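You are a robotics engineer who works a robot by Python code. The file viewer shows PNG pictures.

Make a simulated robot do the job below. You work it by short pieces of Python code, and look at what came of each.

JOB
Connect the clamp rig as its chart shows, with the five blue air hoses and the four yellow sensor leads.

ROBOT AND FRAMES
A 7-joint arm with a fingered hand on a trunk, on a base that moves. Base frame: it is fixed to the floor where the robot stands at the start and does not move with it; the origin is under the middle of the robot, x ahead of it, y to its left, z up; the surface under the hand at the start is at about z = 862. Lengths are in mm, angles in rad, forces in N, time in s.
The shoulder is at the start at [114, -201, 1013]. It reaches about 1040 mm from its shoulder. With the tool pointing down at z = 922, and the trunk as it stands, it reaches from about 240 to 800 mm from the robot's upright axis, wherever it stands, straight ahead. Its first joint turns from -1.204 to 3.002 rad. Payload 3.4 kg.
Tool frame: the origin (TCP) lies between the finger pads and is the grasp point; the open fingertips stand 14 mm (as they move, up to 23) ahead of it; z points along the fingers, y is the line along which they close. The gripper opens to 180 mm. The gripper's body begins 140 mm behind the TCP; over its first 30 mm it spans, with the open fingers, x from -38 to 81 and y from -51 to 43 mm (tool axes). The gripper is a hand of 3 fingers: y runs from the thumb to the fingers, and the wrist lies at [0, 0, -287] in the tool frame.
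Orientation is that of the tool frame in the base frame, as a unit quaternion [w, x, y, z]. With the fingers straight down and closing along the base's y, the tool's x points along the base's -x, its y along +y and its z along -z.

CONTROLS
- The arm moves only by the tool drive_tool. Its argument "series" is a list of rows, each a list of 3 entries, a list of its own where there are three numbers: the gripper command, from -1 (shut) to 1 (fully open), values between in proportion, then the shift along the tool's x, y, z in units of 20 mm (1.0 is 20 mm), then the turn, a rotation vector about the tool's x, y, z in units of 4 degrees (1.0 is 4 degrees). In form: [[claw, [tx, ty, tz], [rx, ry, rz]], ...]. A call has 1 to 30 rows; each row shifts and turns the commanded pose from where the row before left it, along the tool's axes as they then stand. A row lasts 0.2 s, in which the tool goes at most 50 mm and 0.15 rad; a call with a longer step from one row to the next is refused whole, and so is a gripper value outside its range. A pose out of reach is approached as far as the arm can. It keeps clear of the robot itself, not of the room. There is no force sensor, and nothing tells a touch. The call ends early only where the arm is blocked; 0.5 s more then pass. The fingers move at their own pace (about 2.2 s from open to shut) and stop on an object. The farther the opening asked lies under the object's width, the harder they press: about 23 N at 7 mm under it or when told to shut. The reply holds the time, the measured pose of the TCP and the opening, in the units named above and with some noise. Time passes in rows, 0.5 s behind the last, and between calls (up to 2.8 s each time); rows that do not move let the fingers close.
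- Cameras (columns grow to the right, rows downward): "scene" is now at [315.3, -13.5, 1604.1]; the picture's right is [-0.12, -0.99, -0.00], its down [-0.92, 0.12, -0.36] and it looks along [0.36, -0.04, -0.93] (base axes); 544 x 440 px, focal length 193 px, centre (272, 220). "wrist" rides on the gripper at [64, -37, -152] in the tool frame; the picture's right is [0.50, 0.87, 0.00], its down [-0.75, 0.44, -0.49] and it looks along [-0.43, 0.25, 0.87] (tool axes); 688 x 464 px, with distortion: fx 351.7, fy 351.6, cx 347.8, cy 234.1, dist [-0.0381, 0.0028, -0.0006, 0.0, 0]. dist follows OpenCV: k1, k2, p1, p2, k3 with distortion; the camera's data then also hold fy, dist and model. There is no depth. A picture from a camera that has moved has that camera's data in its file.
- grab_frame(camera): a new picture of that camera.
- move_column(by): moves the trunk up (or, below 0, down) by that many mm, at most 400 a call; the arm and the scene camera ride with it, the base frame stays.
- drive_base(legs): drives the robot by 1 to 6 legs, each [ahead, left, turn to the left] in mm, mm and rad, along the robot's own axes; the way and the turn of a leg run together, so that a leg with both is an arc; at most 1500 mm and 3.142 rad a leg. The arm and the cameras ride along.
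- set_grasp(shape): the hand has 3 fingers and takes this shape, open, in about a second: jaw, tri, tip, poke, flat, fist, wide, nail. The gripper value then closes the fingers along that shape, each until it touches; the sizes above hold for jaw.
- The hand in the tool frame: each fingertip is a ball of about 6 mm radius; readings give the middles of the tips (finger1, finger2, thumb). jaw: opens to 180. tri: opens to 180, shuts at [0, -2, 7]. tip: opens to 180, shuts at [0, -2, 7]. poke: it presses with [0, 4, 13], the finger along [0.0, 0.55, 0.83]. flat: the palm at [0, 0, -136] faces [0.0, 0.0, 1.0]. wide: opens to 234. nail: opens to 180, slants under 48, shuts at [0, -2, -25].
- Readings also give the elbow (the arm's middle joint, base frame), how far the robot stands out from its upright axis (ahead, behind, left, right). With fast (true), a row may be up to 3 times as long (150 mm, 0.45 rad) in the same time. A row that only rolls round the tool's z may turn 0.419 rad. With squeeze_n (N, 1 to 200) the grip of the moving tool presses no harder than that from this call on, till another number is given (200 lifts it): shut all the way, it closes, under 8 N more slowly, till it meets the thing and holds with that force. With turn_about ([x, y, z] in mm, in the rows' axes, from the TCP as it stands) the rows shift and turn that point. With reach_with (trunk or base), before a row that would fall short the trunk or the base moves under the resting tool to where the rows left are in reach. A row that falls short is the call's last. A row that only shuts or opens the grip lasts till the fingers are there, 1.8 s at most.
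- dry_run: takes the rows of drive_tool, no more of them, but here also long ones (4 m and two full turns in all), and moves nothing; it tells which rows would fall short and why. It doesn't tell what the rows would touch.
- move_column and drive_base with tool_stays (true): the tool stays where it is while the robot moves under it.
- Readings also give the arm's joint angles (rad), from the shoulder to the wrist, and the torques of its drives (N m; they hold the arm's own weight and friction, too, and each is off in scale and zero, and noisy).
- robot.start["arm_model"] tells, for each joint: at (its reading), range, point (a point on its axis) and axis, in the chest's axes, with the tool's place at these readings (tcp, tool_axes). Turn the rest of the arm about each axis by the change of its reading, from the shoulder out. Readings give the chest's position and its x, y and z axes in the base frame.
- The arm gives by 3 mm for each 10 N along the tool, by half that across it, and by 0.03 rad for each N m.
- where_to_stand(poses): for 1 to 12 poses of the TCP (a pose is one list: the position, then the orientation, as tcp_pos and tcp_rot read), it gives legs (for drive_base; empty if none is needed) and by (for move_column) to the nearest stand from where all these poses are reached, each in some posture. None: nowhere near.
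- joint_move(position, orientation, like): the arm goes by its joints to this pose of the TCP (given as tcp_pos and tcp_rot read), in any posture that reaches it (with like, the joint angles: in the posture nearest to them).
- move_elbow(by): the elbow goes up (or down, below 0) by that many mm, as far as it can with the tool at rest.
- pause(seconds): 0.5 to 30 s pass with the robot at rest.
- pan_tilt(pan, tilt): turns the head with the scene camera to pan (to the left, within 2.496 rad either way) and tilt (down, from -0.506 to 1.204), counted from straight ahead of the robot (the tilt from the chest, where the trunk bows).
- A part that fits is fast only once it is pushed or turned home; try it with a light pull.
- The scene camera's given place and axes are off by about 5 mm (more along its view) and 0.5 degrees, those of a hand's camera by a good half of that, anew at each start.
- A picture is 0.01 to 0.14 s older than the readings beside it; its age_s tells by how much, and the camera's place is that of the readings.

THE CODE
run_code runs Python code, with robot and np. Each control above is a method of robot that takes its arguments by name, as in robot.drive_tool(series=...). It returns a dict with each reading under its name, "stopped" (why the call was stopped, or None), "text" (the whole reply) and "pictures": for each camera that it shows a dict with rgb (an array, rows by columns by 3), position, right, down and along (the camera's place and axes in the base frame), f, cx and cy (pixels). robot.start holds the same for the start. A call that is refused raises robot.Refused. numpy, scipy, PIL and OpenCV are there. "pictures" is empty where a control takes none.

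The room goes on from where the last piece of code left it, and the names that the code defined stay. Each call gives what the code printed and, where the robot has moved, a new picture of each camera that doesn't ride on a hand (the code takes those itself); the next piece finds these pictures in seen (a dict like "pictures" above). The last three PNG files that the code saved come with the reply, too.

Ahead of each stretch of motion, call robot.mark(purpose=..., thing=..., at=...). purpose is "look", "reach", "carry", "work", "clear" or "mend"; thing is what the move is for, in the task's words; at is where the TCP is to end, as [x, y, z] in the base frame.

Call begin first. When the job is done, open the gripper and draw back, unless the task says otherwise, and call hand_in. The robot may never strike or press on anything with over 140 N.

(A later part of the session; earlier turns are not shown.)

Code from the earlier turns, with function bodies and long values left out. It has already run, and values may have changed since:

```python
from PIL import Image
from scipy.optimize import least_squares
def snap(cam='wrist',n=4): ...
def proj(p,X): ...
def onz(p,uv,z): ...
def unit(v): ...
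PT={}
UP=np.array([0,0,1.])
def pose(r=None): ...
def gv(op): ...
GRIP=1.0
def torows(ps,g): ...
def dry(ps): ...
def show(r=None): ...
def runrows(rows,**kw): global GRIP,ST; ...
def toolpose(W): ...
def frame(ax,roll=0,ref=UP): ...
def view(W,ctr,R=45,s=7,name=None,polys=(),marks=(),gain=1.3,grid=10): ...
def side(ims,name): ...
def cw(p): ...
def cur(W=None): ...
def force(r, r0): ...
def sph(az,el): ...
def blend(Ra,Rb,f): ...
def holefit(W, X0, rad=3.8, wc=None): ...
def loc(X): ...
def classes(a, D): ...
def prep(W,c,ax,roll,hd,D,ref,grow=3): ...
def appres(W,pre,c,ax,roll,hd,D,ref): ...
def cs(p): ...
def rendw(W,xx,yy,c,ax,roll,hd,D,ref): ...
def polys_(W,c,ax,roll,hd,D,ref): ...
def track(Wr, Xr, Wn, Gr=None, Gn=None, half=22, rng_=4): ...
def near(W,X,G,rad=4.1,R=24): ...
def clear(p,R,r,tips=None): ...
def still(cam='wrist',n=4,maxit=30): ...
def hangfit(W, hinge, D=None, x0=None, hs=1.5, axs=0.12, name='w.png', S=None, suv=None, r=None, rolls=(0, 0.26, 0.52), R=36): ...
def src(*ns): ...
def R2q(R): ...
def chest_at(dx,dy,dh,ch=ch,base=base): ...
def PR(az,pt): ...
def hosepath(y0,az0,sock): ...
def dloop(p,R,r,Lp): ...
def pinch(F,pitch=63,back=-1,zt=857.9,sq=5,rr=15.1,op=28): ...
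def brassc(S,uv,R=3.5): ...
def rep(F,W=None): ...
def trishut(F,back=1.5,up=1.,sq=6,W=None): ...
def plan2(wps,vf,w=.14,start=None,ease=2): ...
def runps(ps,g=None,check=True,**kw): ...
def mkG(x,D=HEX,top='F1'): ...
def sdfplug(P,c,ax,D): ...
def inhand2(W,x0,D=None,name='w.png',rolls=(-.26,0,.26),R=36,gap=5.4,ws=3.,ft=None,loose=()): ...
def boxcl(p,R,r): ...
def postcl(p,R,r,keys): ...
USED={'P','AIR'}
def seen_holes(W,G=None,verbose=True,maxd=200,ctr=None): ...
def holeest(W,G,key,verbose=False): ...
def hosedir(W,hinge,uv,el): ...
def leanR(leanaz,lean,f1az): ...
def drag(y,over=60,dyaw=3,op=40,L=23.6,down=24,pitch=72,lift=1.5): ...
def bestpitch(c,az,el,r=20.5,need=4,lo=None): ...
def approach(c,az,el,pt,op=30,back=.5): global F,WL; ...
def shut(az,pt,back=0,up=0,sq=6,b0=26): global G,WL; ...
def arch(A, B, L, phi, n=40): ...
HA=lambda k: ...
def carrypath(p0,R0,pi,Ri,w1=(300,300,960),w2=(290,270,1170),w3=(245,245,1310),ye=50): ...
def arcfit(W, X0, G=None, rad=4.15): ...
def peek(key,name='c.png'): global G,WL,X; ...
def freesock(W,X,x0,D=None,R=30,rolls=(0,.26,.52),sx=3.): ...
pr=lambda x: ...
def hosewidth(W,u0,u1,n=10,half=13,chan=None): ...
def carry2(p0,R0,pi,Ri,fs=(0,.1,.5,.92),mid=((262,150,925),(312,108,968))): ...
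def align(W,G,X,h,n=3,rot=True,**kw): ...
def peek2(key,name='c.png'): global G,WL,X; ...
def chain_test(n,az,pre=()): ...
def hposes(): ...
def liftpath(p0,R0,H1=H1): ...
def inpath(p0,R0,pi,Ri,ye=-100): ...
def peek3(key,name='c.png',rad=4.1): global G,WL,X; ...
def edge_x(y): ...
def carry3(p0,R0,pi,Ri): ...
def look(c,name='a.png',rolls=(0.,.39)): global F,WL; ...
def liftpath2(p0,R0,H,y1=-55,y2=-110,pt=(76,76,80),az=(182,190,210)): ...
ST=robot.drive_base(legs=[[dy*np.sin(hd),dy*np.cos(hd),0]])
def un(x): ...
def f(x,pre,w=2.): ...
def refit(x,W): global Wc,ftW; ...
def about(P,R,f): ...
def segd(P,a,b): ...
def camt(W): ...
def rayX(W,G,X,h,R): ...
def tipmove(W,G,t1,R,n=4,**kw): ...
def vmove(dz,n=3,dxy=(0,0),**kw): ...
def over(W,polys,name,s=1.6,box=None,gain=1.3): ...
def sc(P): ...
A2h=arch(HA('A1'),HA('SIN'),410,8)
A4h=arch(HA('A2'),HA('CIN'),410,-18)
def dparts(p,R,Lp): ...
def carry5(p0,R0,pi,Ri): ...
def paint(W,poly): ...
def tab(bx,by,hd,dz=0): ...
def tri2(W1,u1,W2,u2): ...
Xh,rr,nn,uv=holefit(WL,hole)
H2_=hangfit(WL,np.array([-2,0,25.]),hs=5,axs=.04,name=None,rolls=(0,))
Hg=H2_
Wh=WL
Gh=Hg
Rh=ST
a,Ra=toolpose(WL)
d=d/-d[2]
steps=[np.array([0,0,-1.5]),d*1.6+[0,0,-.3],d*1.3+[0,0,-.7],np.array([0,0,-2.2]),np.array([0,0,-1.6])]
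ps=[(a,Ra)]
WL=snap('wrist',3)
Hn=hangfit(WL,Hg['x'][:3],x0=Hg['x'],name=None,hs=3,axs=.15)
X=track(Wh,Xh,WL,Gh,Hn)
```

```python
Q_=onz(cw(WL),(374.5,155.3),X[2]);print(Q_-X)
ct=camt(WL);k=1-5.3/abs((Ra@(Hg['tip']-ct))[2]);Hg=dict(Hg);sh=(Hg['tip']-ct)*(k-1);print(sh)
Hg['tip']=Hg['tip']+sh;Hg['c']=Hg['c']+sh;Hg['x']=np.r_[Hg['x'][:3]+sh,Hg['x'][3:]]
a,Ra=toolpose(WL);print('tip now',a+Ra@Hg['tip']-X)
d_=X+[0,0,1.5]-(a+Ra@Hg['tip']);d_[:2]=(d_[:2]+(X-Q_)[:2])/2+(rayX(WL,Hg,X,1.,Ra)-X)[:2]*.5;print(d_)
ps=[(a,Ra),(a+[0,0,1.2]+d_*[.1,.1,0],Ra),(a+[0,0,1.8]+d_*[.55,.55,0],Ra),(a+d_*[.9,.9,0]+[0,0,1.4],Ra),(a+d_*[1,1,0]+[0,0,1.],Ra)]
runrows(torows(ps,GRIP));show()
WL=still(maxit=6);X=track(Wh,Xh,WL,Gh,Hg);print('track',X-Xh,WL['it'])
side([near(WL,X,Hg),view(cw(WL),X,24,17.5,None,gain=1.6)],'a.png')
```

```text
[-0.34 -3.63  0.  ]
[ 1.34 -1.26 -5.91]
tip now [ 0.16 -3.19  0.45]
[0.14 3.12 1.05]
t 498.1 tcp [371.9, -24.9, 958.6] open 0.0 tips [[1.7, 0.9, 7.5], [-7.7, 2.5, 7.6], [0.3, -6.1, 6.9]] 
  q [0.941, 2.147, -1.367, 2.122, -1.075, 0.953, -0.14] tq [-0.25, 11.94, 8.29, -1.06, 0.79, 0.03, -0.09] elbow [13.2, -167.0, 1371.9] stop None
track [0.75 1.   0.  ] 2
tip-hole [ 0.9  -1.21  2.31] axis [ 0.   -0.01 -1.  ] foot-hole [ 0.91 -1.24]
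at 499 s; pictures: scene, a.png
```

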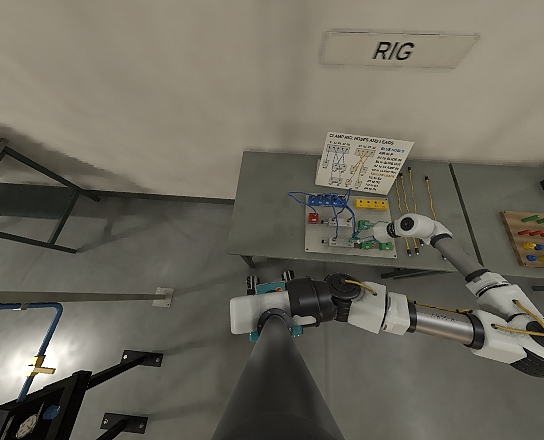

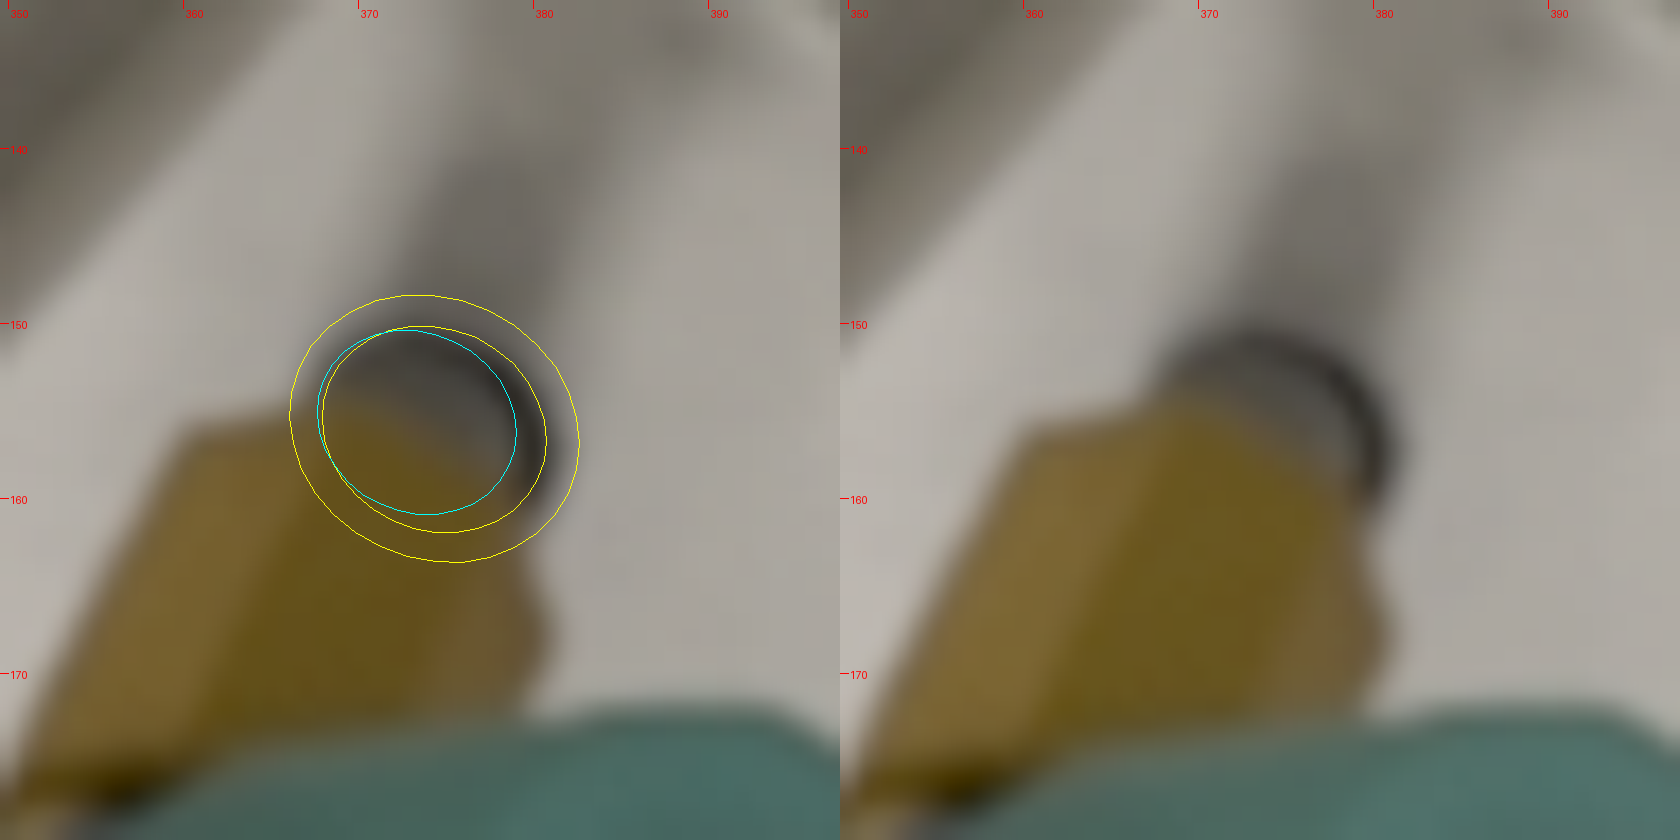

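```python
a,Ra=toolpose(WL);d=Ra@unit(Hg['tip']-camt(WL));d=d/-d[2];print(d)
steps=[d*1.2+[-.6,0,0],d*1.5,d*.7+[0,0,-.9],np.array([0,0,-1.6]),np.array([0,0,-1.])]
ps=[(a,Ra)]
for s_ in steps: ps.append((ps[-1][0]+s_,Ra))
runrows(torows(ps,GRIP));show()
WL=snap('wrist',3);Hn=hangfit(WL,Hg['x'][:3],x0=Hg['x'],name=None,hs=1.5,axs=.15);X=track(Wh,Xh,WL,Gh,Hn);print('track',X-Xh,'F',force(ST,Rh))
side([near(WL,X,Hn),view(cw(WL),(355,185),50,8.4,None,gain=1.6)],'b.png')
```

```text
[-0.11  0.59 -1.  ]
t 499.8 tcp [369.6, -20.4, 955.1] open 0.0 tips [[1.7, 0.9, 7.5], [-7.7, 2.5, 7.6], [0.3, -6.1, 6.9]] 
  q [0.937, 2.145, -1.379, 2.129, -1.08, 0.935, -0.138] tq [-1.31, 11.61, 7.04, -1.85, 0.29, 0.1, -0.1] elbow [8.7, -172.5, 1371.1] stop None
  fit [-0.57, -0.02, 17.18, 0.12, -0.04, -0.07] 0.0397 tip [375.24 -20.69 895.06] axis [ 0.05 -0.11 -0.99]
track [ 1.5  -0.25  0.  ] F [-0.37  0.23  3.84]
tip-hole [ 0.18 -1.27 -1.97] axis [ 0.05 -0.11 -0.99] foot-hole [ 0.08 -1.05]
at 500 s; pictures: scene, b.png
```

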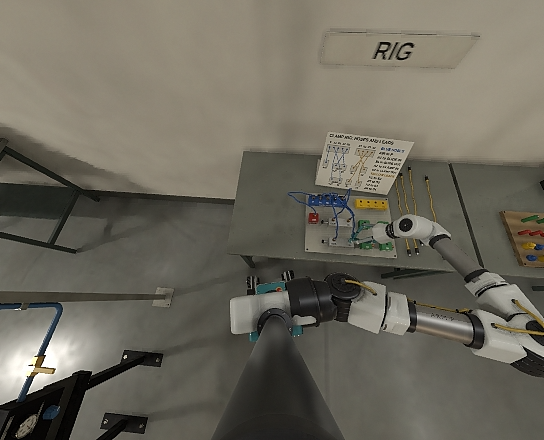

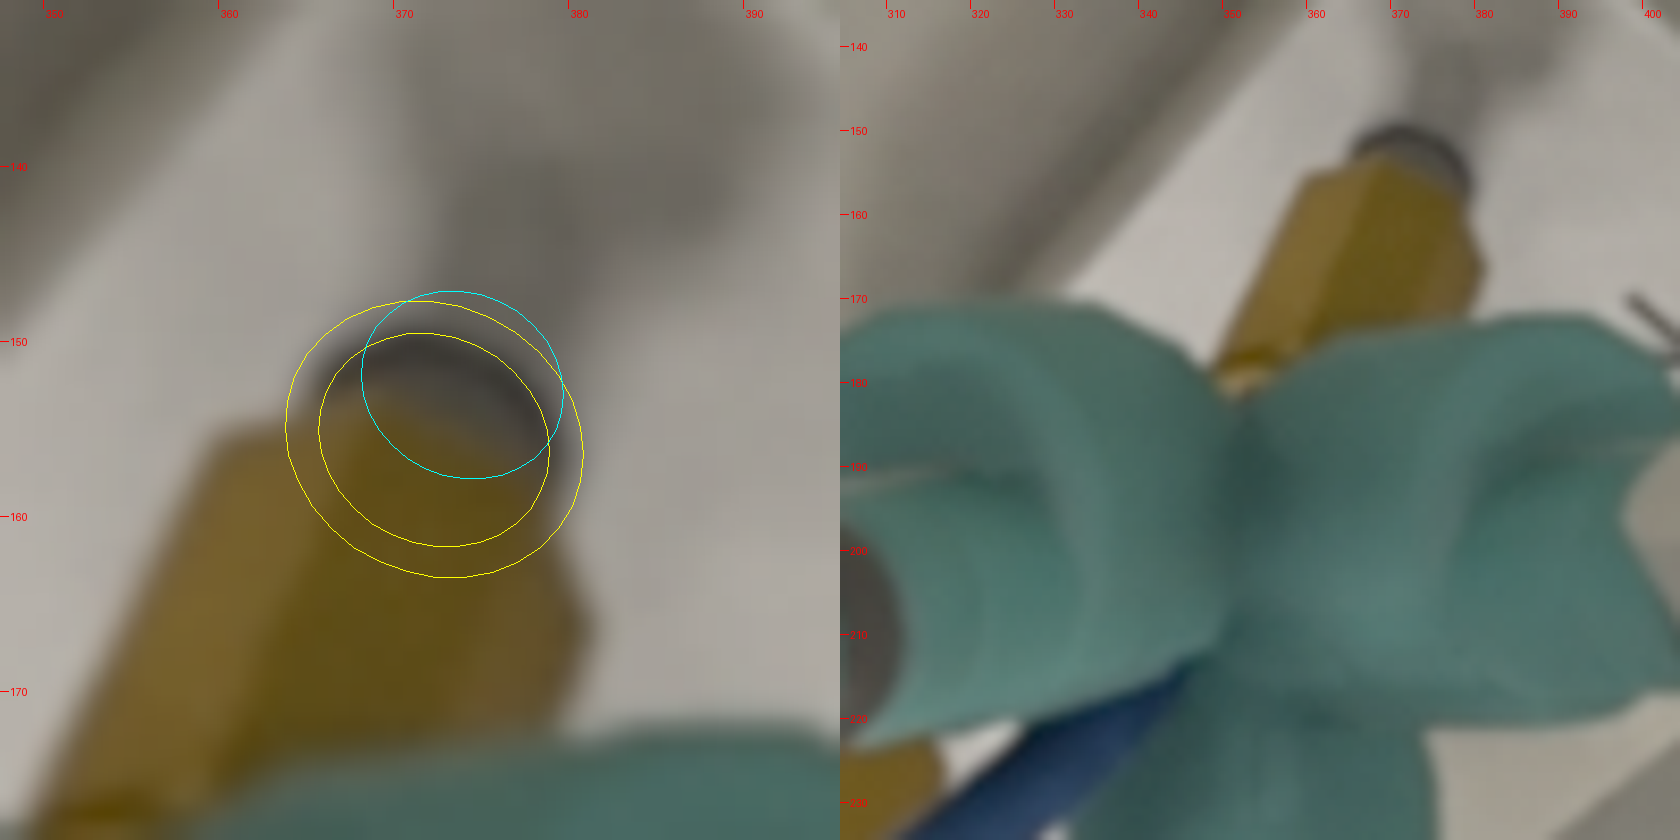

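```python
robot.mark(purpose='work',thing='push the second hose into SLIDE IN',at=[371,-24,940])
p,R=pose();ps=[(p,R),(p+[.9,-2,-.6],R),(p+[1.4,-3.2,-2.5],R),(p+[1.4,-3.2,-5],R)]
runrows(torows(ps,GRIP),squeeze_n=14);show()
def hc(name='b.png'):
    global WL,Hn,X
    WL=snap('wrist',3);Hn=hangfit(WL,Hn['x'][:3],x0=Hn['x'],name=None,hs=1.5,axs=.15);X=track(Wh,Xh,WL,Gh,Hn);print('track',X-Xh,'F',force(ST,Rh),'tool',toolpose(WL)[0])
    side([near(WL,X,Hn),view(cw(WL),(355,185),50,8.4,None,gain=1.6)],name)
hc()
```

```text
t 500.8 tcp [371.6, -23.6, 950.9] open 0.0 tips [[1.0, 0.3, 7.1], [-5.9, 4.1, 7.7], [0.3, -6.1, 6.9]] 
  q [0.935, 2.136, -1.386, 2.115, -1.082, 0.93, -0.147] tq [-1.78, 11.29, 6.53, -1.39, 0.06, 0.28, -0.09] elbow [14.3, -171.1, 1369.0] stop None
  fit [-1.11, -0.18, 17.22, 0.04, 0.02, -0.06] 0.0192 tip [373.71 -19.13 889.69] axis [-0.02 -0.04 -1.  ]
track [0.25 0.   0.  ] F [ 0.05 -0.17  5.62] tool [372.24 -23.9  948.79]
tip-hole [-0.11  0.04 -7.34] axis [-0.02 -0.04 -1.  ] foot-hole [0.04 0.34]
at 501 s; pictures: scene, b.png
```

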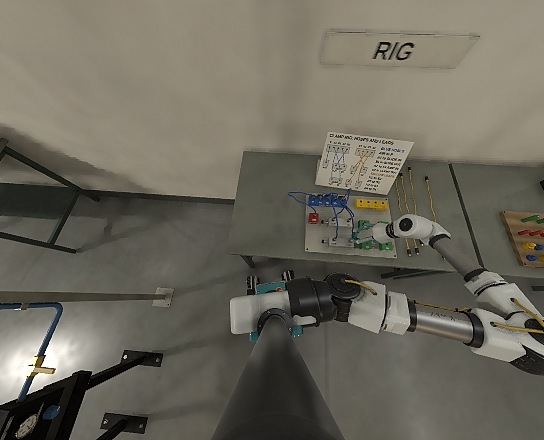

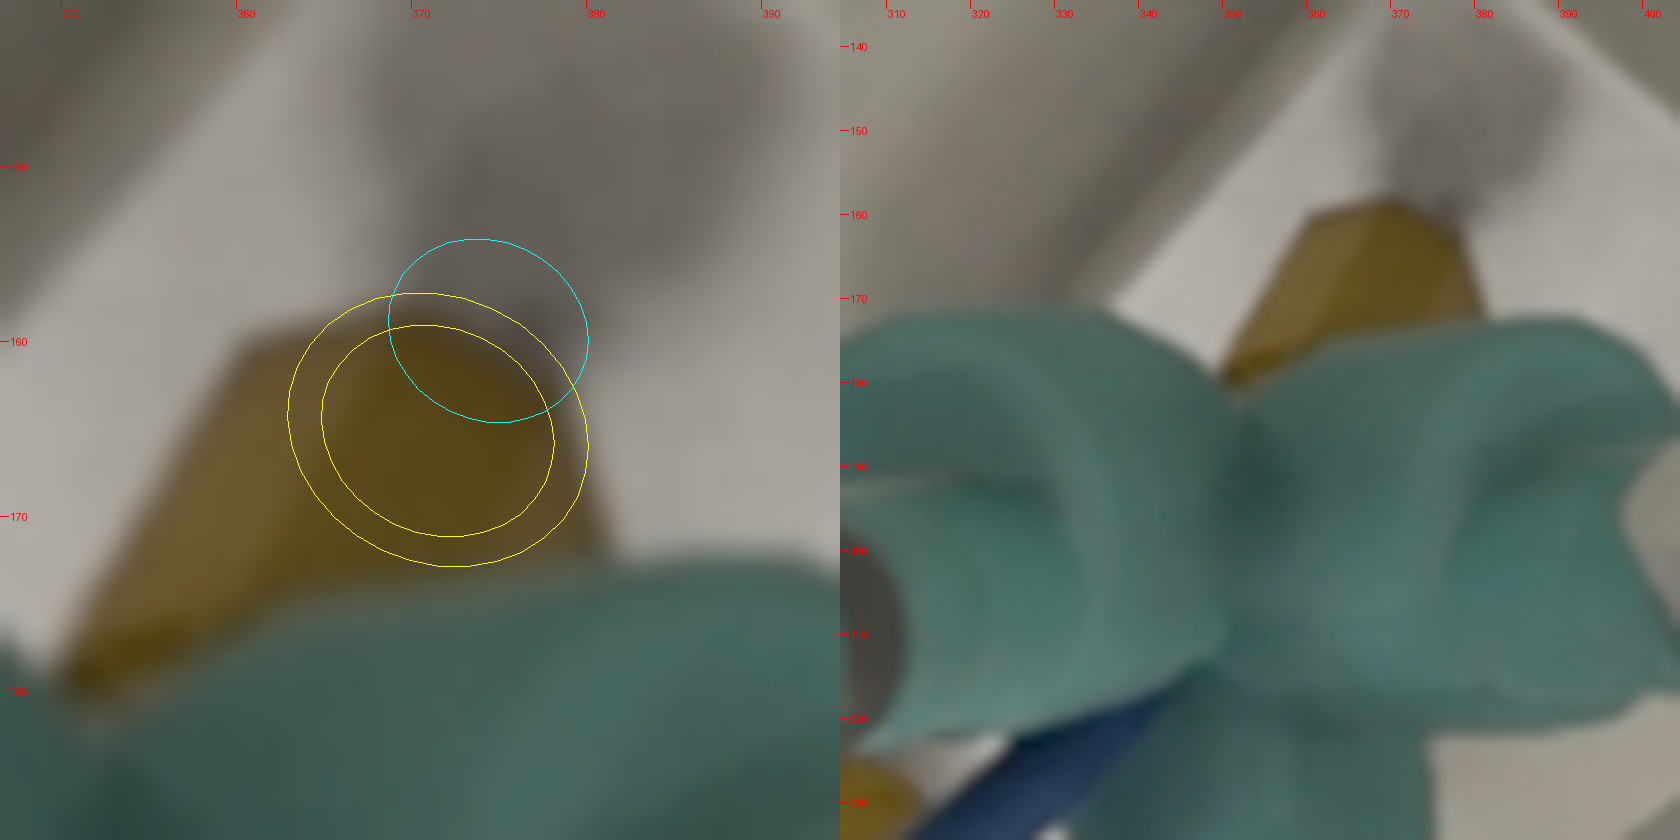

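```python
vmove(-12,4,dxy=(0,-.5),squeeze_n=20);hc()
```

```text
t 502.0 tcp [371.5, -24.7, 941.6] open 0.0 tips [[1.0, 0.3, 7.1], [-5.6, 3.3, 6.8], [0.4, -5.7, 6.7]] 
  q [0.932, 2.124, -1.41, 2.108, -1.086, 0.906, -0.157] tq [-2.91, 11.47, 3.97, -2.45, -1.26, 0.35, -0.16] elbow [17.3, -174.1, 1370.2] stop None
  fit [-1.87, 0.39, 16.68, 0.03, 0.01, -0.07] 0.0267 tip [374.71 -18.74 882.45] axis [-0.   -0.03 -1.  ]
track [ 1.75 -0.5   0.  ] F [ 0.02  1.81 12.99] tool [373.19 -24.78 940.87]
tip-hole [ -0.6    0.93 -14.58] axis [-0.   -0.03 -1.  ] foot-hole [-0.54  1.3 ]
at 502 s; pictures: scene, b.png
```

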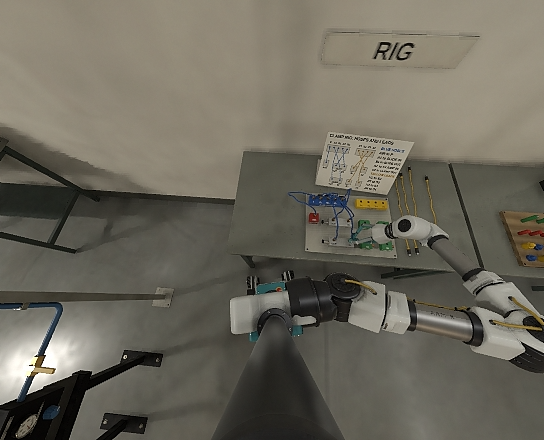

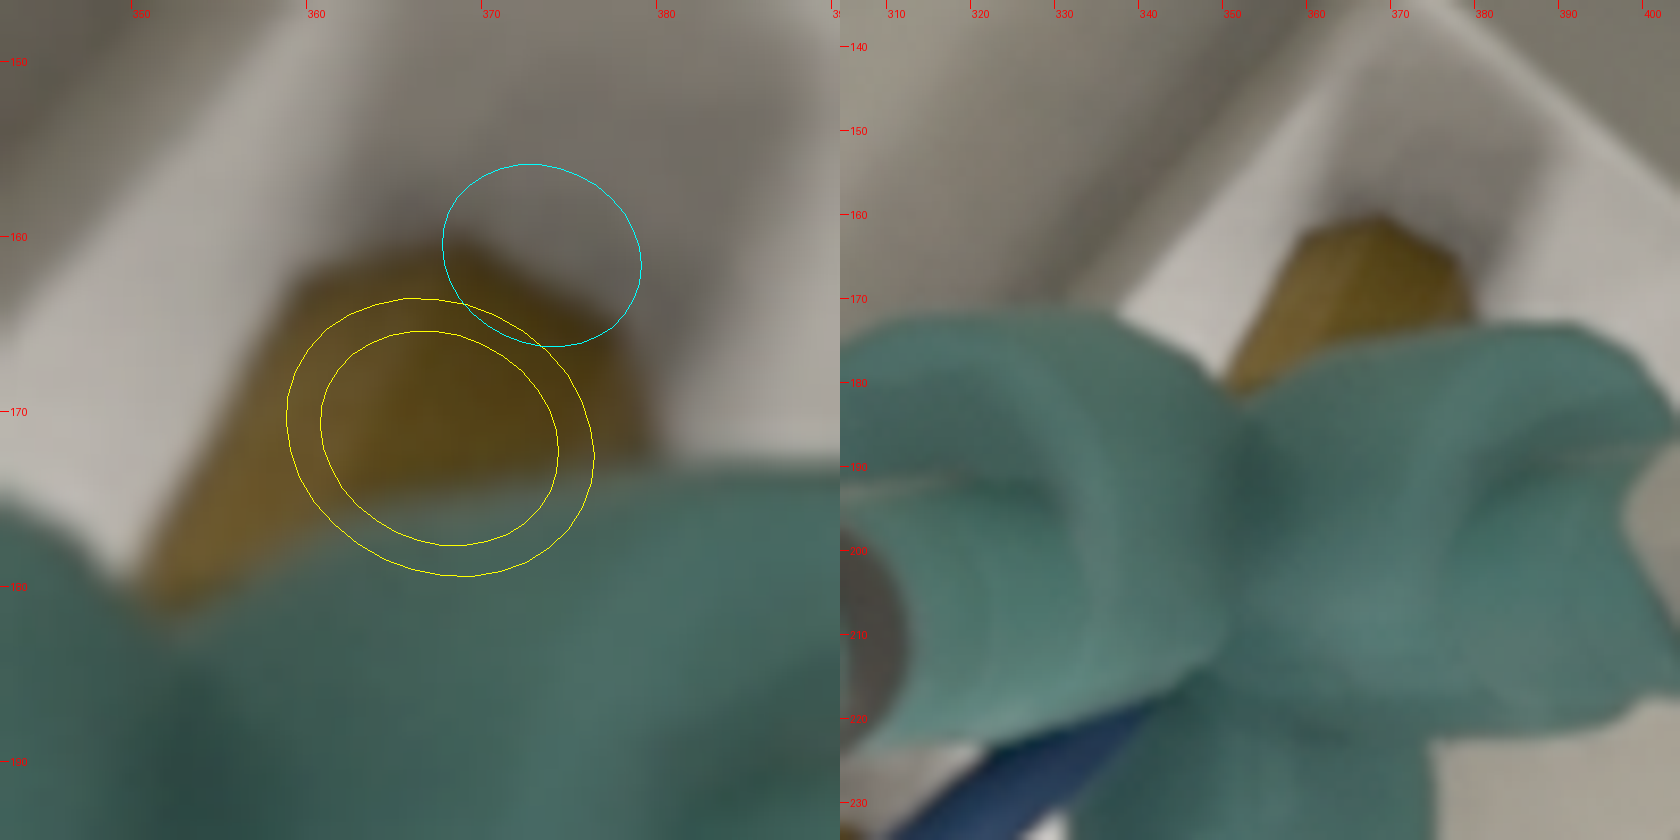

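```python
vmove(-4.5,2);print('F',force(ST,Rh))
vmove(19,5);hc()
```

```text
t 502.7 tcp [370.2, -23.9, 941.3] open 0.0 tips [[1.0, 0.3, 7.1], [-5.6, 3.3, 6.8], [-0.7, -7.2, 7.5]] 
  q [0.934, 2.124, -1.417, 2.105, -1.082, 0.901, -0.168] tq [-4.53, 10.69, 1.45, -3.08, -2.12, 0.54, -0.17] elbow [19.3, -174.4, 1370.9] stop None
F [ 0.11  2.14 19.97]
t 504.3 tcp [371.4, -25.1, 948.2] open 0.0 tips [[1.0, 0.3, 7.1], [-6.1, 2.9, 7.9], [0.9, -5.4, 7.1]] 
  q [0.942, 2.135, -1.389, 2.115, -1.086, 0.937, -0.143] tq [1.43, 13.28, 10.33, -1.69, 1.3, -0.39, -0.13] elbow [15.3, -170.6, 1368.6] stop None
  fit [2.07, -0.19, 18.45, -0.04, 0.02, -0.04] 0.0341 tip [374.52 -19.18 887.93] axis [-0.02  0.03 -1.  ]
track [1. 1. 0.] F [-1.04  0.92 -5.66] tool [372.7  -24.66 949.2 ]
tip-hole [-0.04 -1.02 -9.09] axis [-0.02  0.03 -1.  ] foot-hole [ 0.12 -1.33]
at 504 s; pictures: scene, b.png
```

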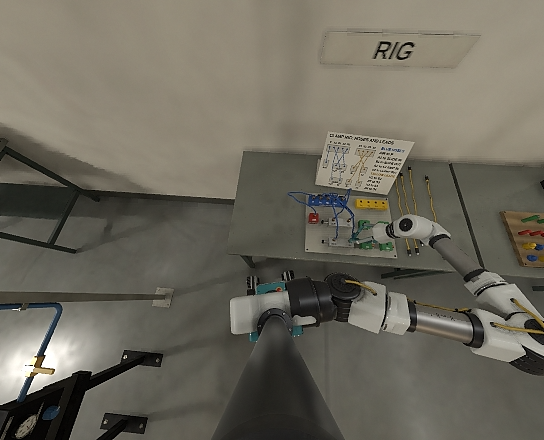

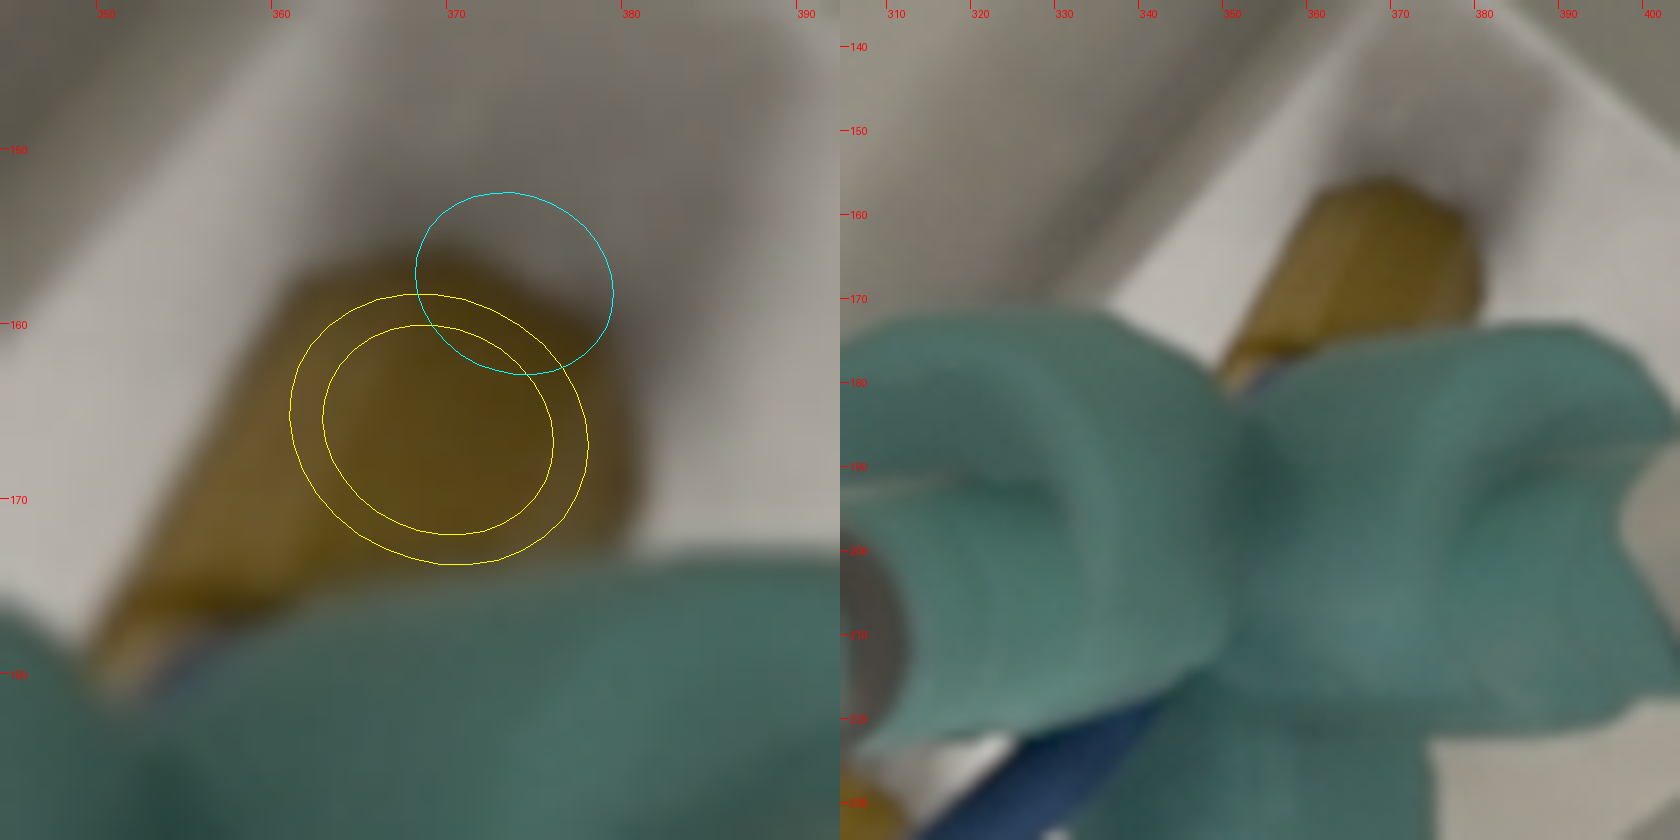

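```python
USED.append('SIN') if isinstance(USED,list) else USED.add('SIN')
p0,R0=cur(WL);pe=np.array([345,-125,985.]);Re=PR(178,68)
robot.mark(purpose='clear',thing='second blue hose at SLIDE IN',at=pe.tolist())
wps=[(p0+[-6,-16,10],R0),(p0+[-16,-50,28],blend(R0,Re,.12)),(pe,Re)]
ps=plan2(wps,lambda p,f:np.interp(np.linalg.norm(p-p0),[0,60],[10,25]),w=.14,start=(p0,R0))
for pp,RR in ps[::2]: print(pp.round(),'h2',dparts(pp,RR,A2h),'h4',dparts(pp,RR,A4h),clear(pp,RR,20))
print(len(ps),dry(ps)[:300])
```

```text
[372. -25. 949.] h2 [7, 7, -4, 79, 124] h4 [98, 100, 52, 107, 141] {}
[369. -34. 954.] h2 [17, 10, 5, 89, 134] h4 [101, 101, 60, 116, 151] {}
[361. -60. 969.] h2 [48, 34, 36, 115, 165] h4 [115, 110, 83, 139, 182] {}
[356. -80. 976.] h2 [70, 51, 59, 121, 183] h4 [130, 115, 102, 142, 201] {}
[352. -94. 979.] h2 [85, 58, 76, 119, 193] h4 [141, 110, 118, 138, 211] {}
[ 349. -107.  982.] h2 [97, 59, 92, 116, 200] h4 [151, 98, 134, 132, 217] {}
[ 346. -119.  984.] h2 [108, 61, 107, 115, 204] h4 [160, 89, 150, 128, 221] {}
[ 345. -125.  985.] h2 [114, 64, 114, 115, 206] h4 [164, 87, 157, 127, 222] {}
15 every row is in reach
fingertips at the last pose, as now bent (base frame): [[341.0, -124.0, 981.0], [345.0, -119.0, 978.0], [345.0, -130.0, 979.0]]
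at 504 s; pictures: scene
```

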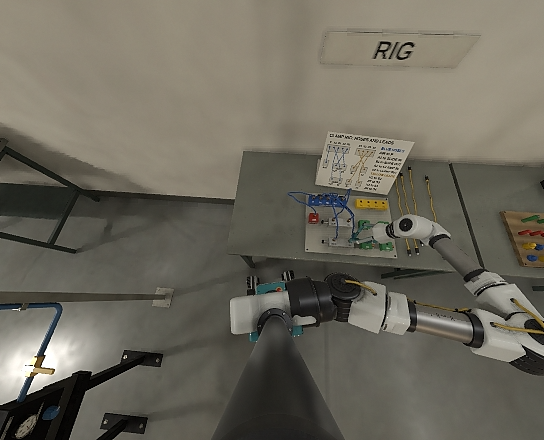

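```python
rows=[[gv(24),(R0.T@np.array([0,0,-3.])/20).tolist(),[0,0,0]],[gv(24),[0,0,0],[0,0,0]]]+torows(ps,gv(24))
runrows(rows,squeeze_n=6);show()
WL=snap('wrist',3);S=snap('scene',4)
Image.fromarray(cw(WL)['rgb']).resize((1032,696),Image.BICUBIC).save('a.png');view(cs(S),(480,20,950),45,10,'b.png',gain=1.4)
```

```text
t 508.0 tcp [346.5, -123.7, 983.3] open 24.7 tips [[16.4, 8.5, 7.2], [-17.4, 10.0, 7.1], [0.4, -19.2, 6.9]] 
  q [0.297, 2.044, -0.737, 1.831, -1.171, 1.445, 1.117] tq [6.49, 20.23, 8.03, -3.56, 0.57, 0.57, -0.1] elbow [134.8, -166.9, 1413.8] stop None
at 508 s; pictures: scene, a.png, b.png
```

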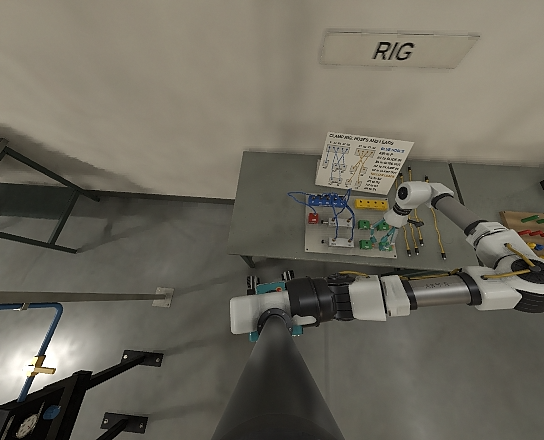

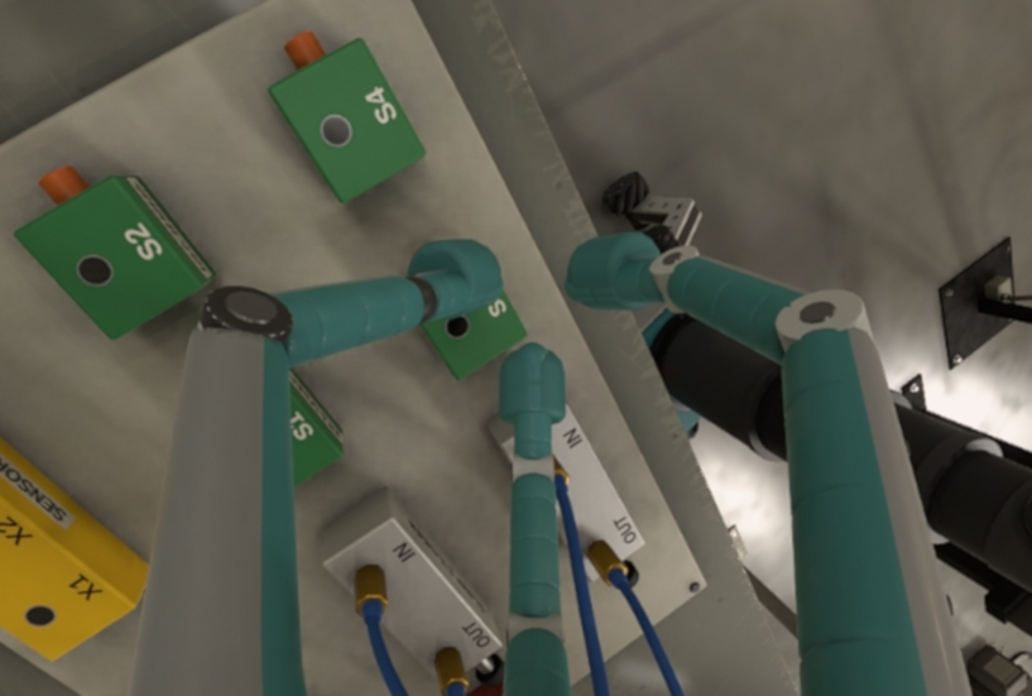

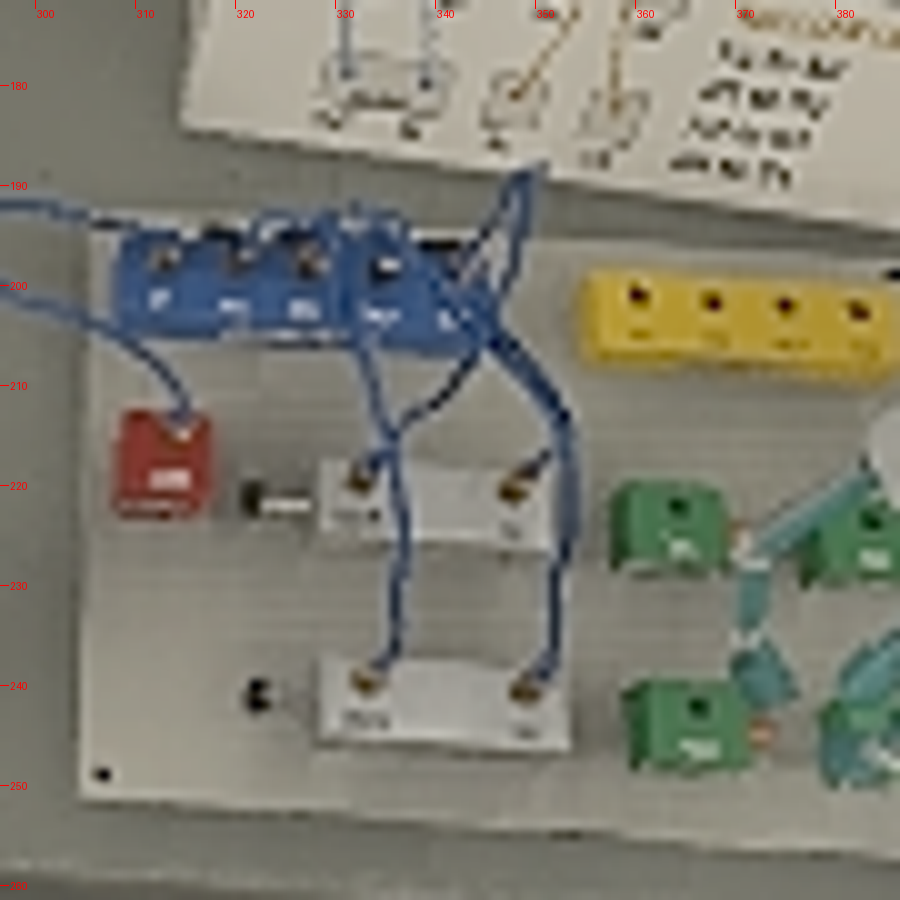

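```python
THING='first yellow lead'
robot.mark(purpose='reach',thing=THING,at=[372,-362,983])
hd=ST['robot x, y, heading'][2];dxy=np.array([40-61.6,140-378.9]);leg=[dxy@[np.cos(hd),np.sin(hd)],dxy@[-np.sin(hd),np.cos(hd)],0];print(leg)
robot.mark(purpose='reach',thing=THING,at=(pose()[0]+np.r_[dxy,0]).round().tolist())
ST=robot.drive_base(legs=[[float(v) for v in leg]]);show();print(ST['robot x, y, heading'],ST['stopped'])
WL=snap('wrist',4);S=snap('scene',6)
Image.fromarray(cw(WL)['rgb']).resize((1032,696),Image.BICUBIC).save('a.png');view(cs(S),(560,-380,855),75,6.5,'b.png',gain=1.4)
```

```text
[np.float64(-48.635443316917), np.float64(-234.8922383846834), 0]
t 510.4 tcp [331.7, -358.7, 982.5] open 24.7 tips [[16.4, 8.5, 7.2], [-17.4, 10.0, 7.1], [0.4, -19.2, 6.9]] 
  q [0.297, 2.042, -0.738, 1.831, -1.171, 1.445, 1.115] tq [7.22, 20.07, 7.95, -3.09, 0.63, 0.46, -0.1] elbow [119.4, -401.6, 1414.9] stop None
[39.2, 141.6, 0.121] None
at 510 s; pictures: scene, a.png, b.png
```

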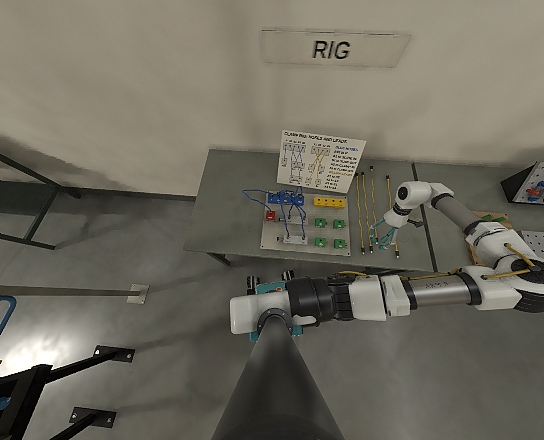

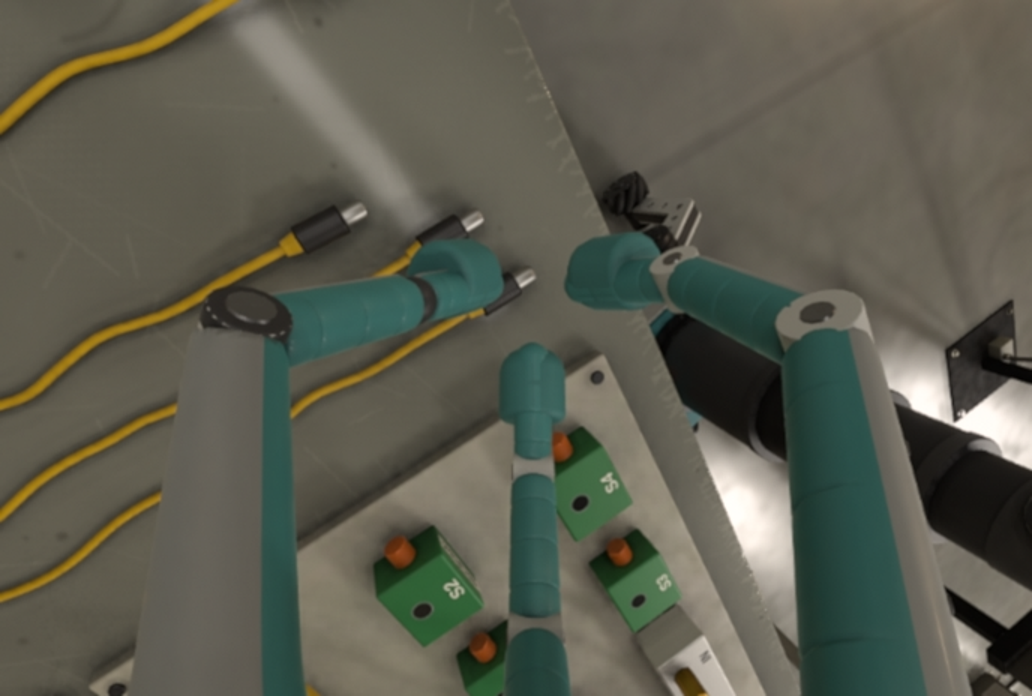

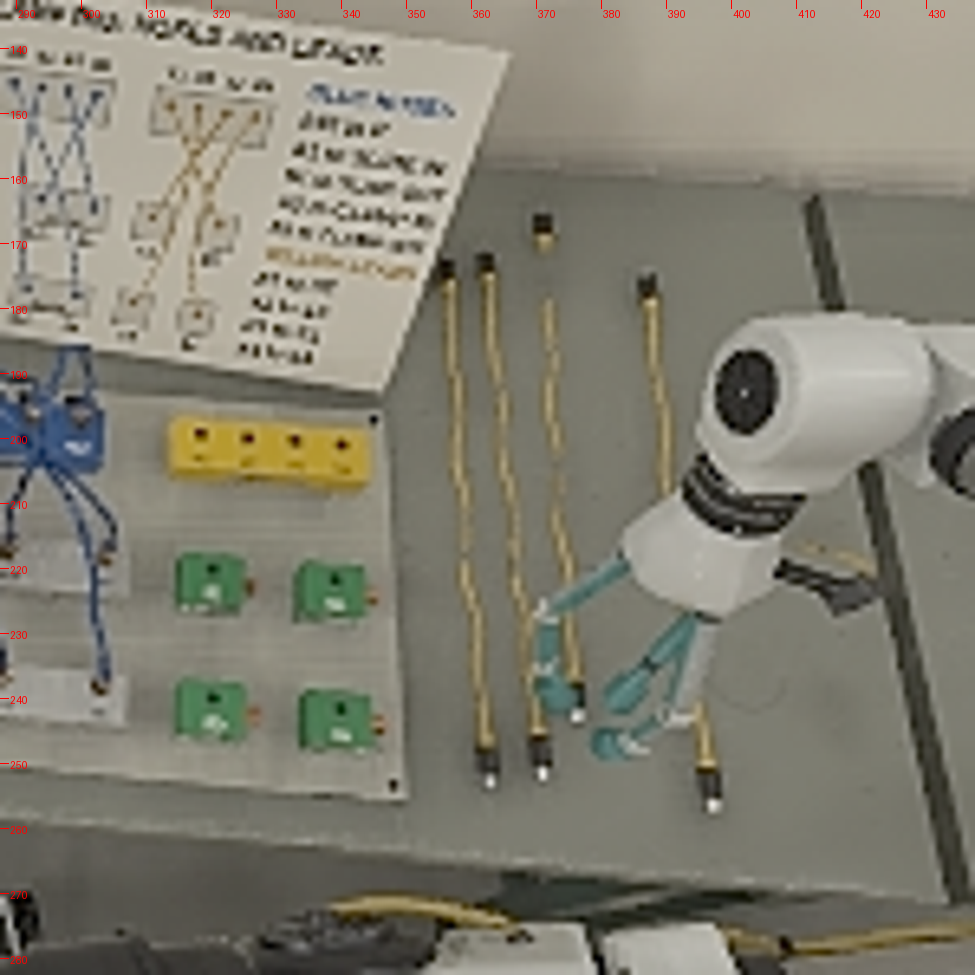

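```python
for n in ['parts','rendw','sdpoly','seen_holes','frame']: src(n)
view(cw(WL),(215,153),38,12,'a.png',gain=1.5,grid=5)
Wc=cw(WL)
for k in ('S2','S4','S3'): print(k,holefit(WL,loc(PT[k]),5.0)[0]-loc(PT[k]))
print(onz(Wc,(213,153),859))
```

```text
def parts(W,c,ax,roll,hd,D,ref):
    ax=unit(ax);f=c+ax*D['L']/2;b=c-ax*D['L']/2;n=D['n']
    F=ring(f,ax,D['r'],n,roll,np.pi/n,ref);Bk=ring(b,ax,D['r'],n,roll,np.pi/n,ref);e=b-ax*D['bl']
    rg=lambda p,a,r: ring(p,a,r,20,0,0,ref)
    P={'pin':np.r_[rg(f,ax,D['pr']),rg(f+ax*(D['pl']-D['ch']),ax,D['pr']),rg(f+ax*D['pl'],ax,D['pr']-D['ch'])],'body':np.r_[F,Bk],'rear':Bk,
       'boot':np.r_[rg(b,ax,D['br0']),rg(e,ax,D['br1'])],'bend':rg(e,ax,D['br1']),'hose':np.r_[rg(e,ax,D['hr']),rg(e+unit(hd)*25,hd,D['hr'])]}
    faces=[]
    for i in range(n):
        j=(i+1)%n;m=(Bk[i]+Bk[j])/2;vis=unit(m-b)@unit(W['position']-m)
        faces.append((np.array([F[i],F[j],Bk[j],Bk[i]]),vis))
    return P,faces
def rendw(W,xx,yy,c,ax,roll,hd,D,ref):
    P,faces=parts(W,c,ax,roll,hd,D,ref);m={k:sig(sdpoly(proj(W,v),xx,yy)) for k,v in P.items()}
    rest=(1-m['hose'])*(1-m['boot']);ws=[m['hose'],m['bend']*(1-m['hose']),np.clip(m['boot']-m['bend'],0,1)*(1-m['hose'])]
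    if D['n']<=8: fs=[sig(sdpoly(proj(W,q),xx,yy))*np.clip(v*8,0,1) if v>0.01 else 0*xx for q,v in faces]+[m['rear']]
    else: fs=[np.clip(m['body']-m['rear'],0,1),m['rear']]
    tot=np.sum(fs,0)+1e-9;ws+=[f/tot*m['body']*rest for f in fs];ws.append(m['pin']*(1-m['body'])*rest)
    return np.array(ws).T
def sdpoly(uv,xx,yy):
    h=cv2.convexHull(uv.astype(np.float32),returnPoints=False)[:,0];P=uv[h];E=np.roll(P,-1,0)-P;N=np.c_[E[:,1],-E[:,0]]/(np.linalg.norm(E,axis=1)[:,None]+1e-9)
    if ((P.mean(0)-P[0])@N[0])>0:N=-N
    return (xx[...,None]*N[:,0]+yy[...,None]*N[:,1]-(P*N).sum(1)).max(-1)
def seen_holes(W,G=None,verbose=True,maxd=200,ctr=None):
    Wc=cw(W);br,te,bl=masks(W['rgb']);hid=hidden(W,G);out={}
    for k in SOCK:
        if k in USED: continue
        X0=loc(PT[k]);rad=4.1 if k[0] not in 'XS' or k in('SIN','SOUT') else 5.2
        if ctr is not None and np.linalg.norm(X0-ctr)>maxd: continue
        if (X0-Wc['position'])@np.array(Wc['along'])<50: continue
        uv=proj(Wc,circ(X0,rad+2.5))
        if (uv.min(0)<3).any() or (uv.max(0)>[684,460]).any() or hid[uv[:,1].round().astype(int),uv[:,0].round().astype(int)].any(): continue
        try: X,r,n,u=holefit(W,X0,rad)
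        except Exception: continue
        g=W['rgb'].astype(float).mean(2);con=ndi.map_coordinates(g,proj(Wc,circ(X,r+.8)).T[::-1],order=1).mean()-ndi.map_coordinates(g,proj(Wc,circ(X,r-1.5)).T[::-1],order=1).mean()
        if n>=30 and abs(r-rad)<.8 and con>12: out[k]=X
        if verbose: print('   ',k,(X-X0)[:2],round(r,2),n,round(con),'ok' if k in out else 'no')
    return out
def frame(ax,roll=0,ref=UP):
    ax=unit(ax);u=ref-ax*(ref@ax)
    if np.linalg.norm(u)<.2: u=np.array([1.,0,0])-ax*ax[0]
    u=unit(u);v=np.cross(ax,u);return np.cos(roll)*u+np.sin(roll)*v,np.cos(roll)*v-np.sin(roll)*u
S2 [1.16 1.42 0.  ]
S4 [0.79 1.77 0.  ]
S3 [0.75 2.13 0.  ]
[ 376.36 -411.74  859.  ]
at 510 s; pictures: a.png
```

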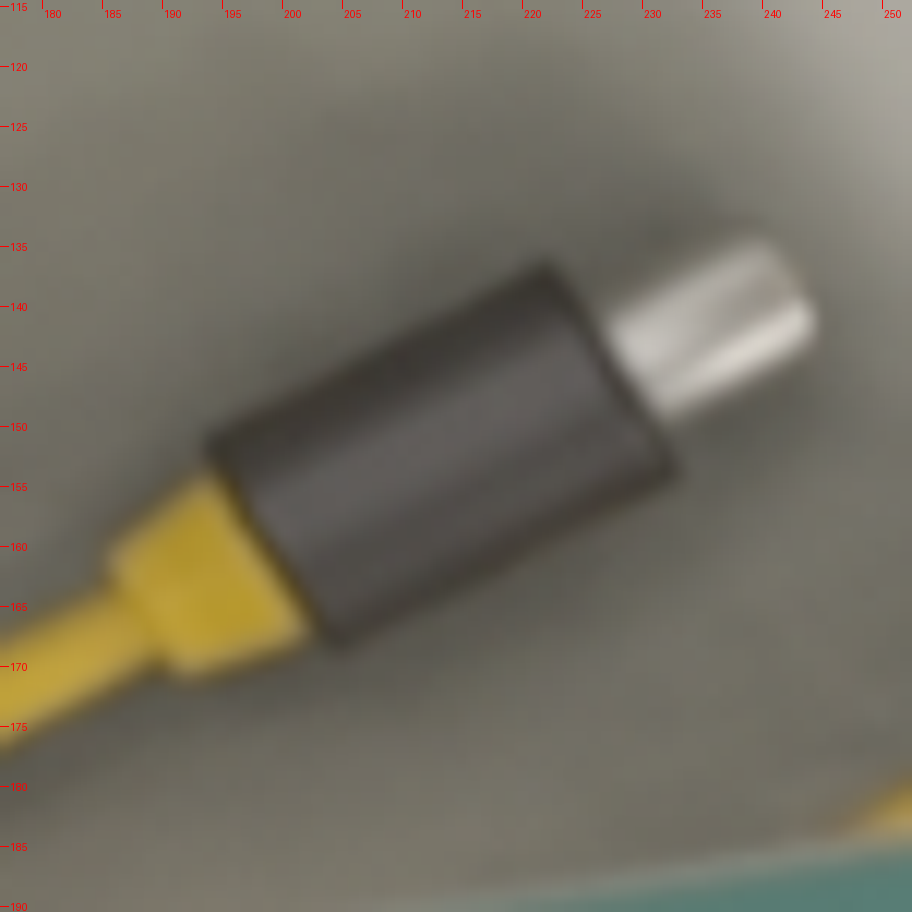

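```python
_classes=classes
def classes(a,D):
    if D.get('kind')!='yel': return _classes(a,D)
    c=a*a+3;s=c.sum(-1);R,G,Bl=c[...,0],c[...,1],c[...,2]
    yel=np.clip(((R-Bl)/s-.12)/.14,0,1)*(G>.55*R)
    return np.zeros_like(yel),yel
_appres=appres
def appres(W,pre,c,ax,roll,hd,D,ref):
    if D.get('kind')!='yel': return _appres(W,pre,c,ax,roll,hd,D,ref)
    xx,yy,a,bg,cb,cc,cg=pre;w=rendw(W,xx,yy,c,ax,roll,hd,D,ref);wb=1-w.sum(1);t=a-wb[:,None]*bg
    u=(xx-xx.mean())/15;v=(yy-yy.mean())/15
    A=np.c_[w,w*u[:,None],w*v[:,None]];lam=np.r_[np.full(w.shape[1],1e-3),np.full(2*w.shape[1],.6)]
    return np.r_[(t-A@np.linalg.solve(A.T@A+np.diag(lam),A.T@t)).ravel(),1.6*(w[:,:3].sum(1)+wb*cg-cc)]
for u in [(222,136),(233,153.5),(204.5,169),(193.5,151),(242,138.5),(188,165.5)]: print(onz(Wc,u,858.7))
YEL=dict(r=8.2,L=25.,pr=4.,pl=12.,br0=6.2,br1=4.5,bl=8.,hr=2.8,n=8,ch=1.,kind='yel')
keys=['r','L','pr','pl','br0','br1','bl','hr']
def calib(W,c0,az,D0,n,rolls,zt=851.):
    Wc=cw(W);best=None
    def un_(x):
        D=dict(D0,n=n,**dict(zip(keys,x[6:])));ax=sph(x[2],0);u,v=frame(ax,0,UP)
        return np.array([x[0],x[1],zt+D['r']*np.cos(np.pi/n)]),ax,x[3],unit(-ax+x[4]*u+x[5]*v),D,UP
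    def f_(x,pre):
        e=appres(Wc,pre,*un_(x));return np.r_[e/np.sqrt(1+(e/1.2)**2)**.5,x[4:6]*1.5]
    for ro in rolls:
        x=np.r_[c0[:2],az,ro,0,0,[D0[k] for k in keys]]
        for k in range(3):
            pre=prep(Wc,*un_(x));sol=least_squares(f_,x,args=(pre,),x_scale=[1,1,3,.1,.1,.1]+[.5]*8,max_nfev=15);x=sol.x
        sc=sol.cost/len(sol.fun);print(n,x.round(2).tolist(),round(sc,4))
        if best is None or sc<best[0]: best=(sc,x)
    x=best[1];return view(Wc,un_(x)[0],38,11,None,polys=polys_(Wc,*un_(x))),un_(x)[4]
im8,D8=calib(WL,(376.4,-411.7),176,YEL,8,(0,.39));im6,D6=calib(WL,(376.4,-411.7),176,YEL,6,(0,.52))
side([im8,im6],'a.png')
```

```text
[ 363.54 -417.59  858.7 ]
[ 365.08 -403.29  858.7 ]
[ 388.62 -406.18  858.7 ]
[ 386.37 -420.55  858.7 ]
[ 353.   -408.17  858.7 ]
[ 396.13 -414.78  858.7 ]
8 [376.2, -411.52, 171.66, -0.02, 0.1, 0.05, 7.93, 24.88, 3.51, 11.29, 5.52, 3.56, 8.43, 2.3] 0.0327
8 [376.21, -411.49, 171.65, 0.29, 0.1, 0.04, 7.66, 24.89, 3.5, 11.28, 5.53, 3.55, 8.46, 2.3] 0.0319
6 [376.23, -411.44, 171.66, 0.09, 0.09, 0.05, 7.63, 24.9, 3.49, 11.3, 5.52, 3.57, 8.51, 2.28] 0.0318
6 [376.22, -411.43, 171.68, 0.2, 0.09, 0.04, 7.72, 24.88, 3.49, 11.3, 5.54, 3.56, 8.52, 2.27] 0.0317
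at 510 s; pictures: a.png
```

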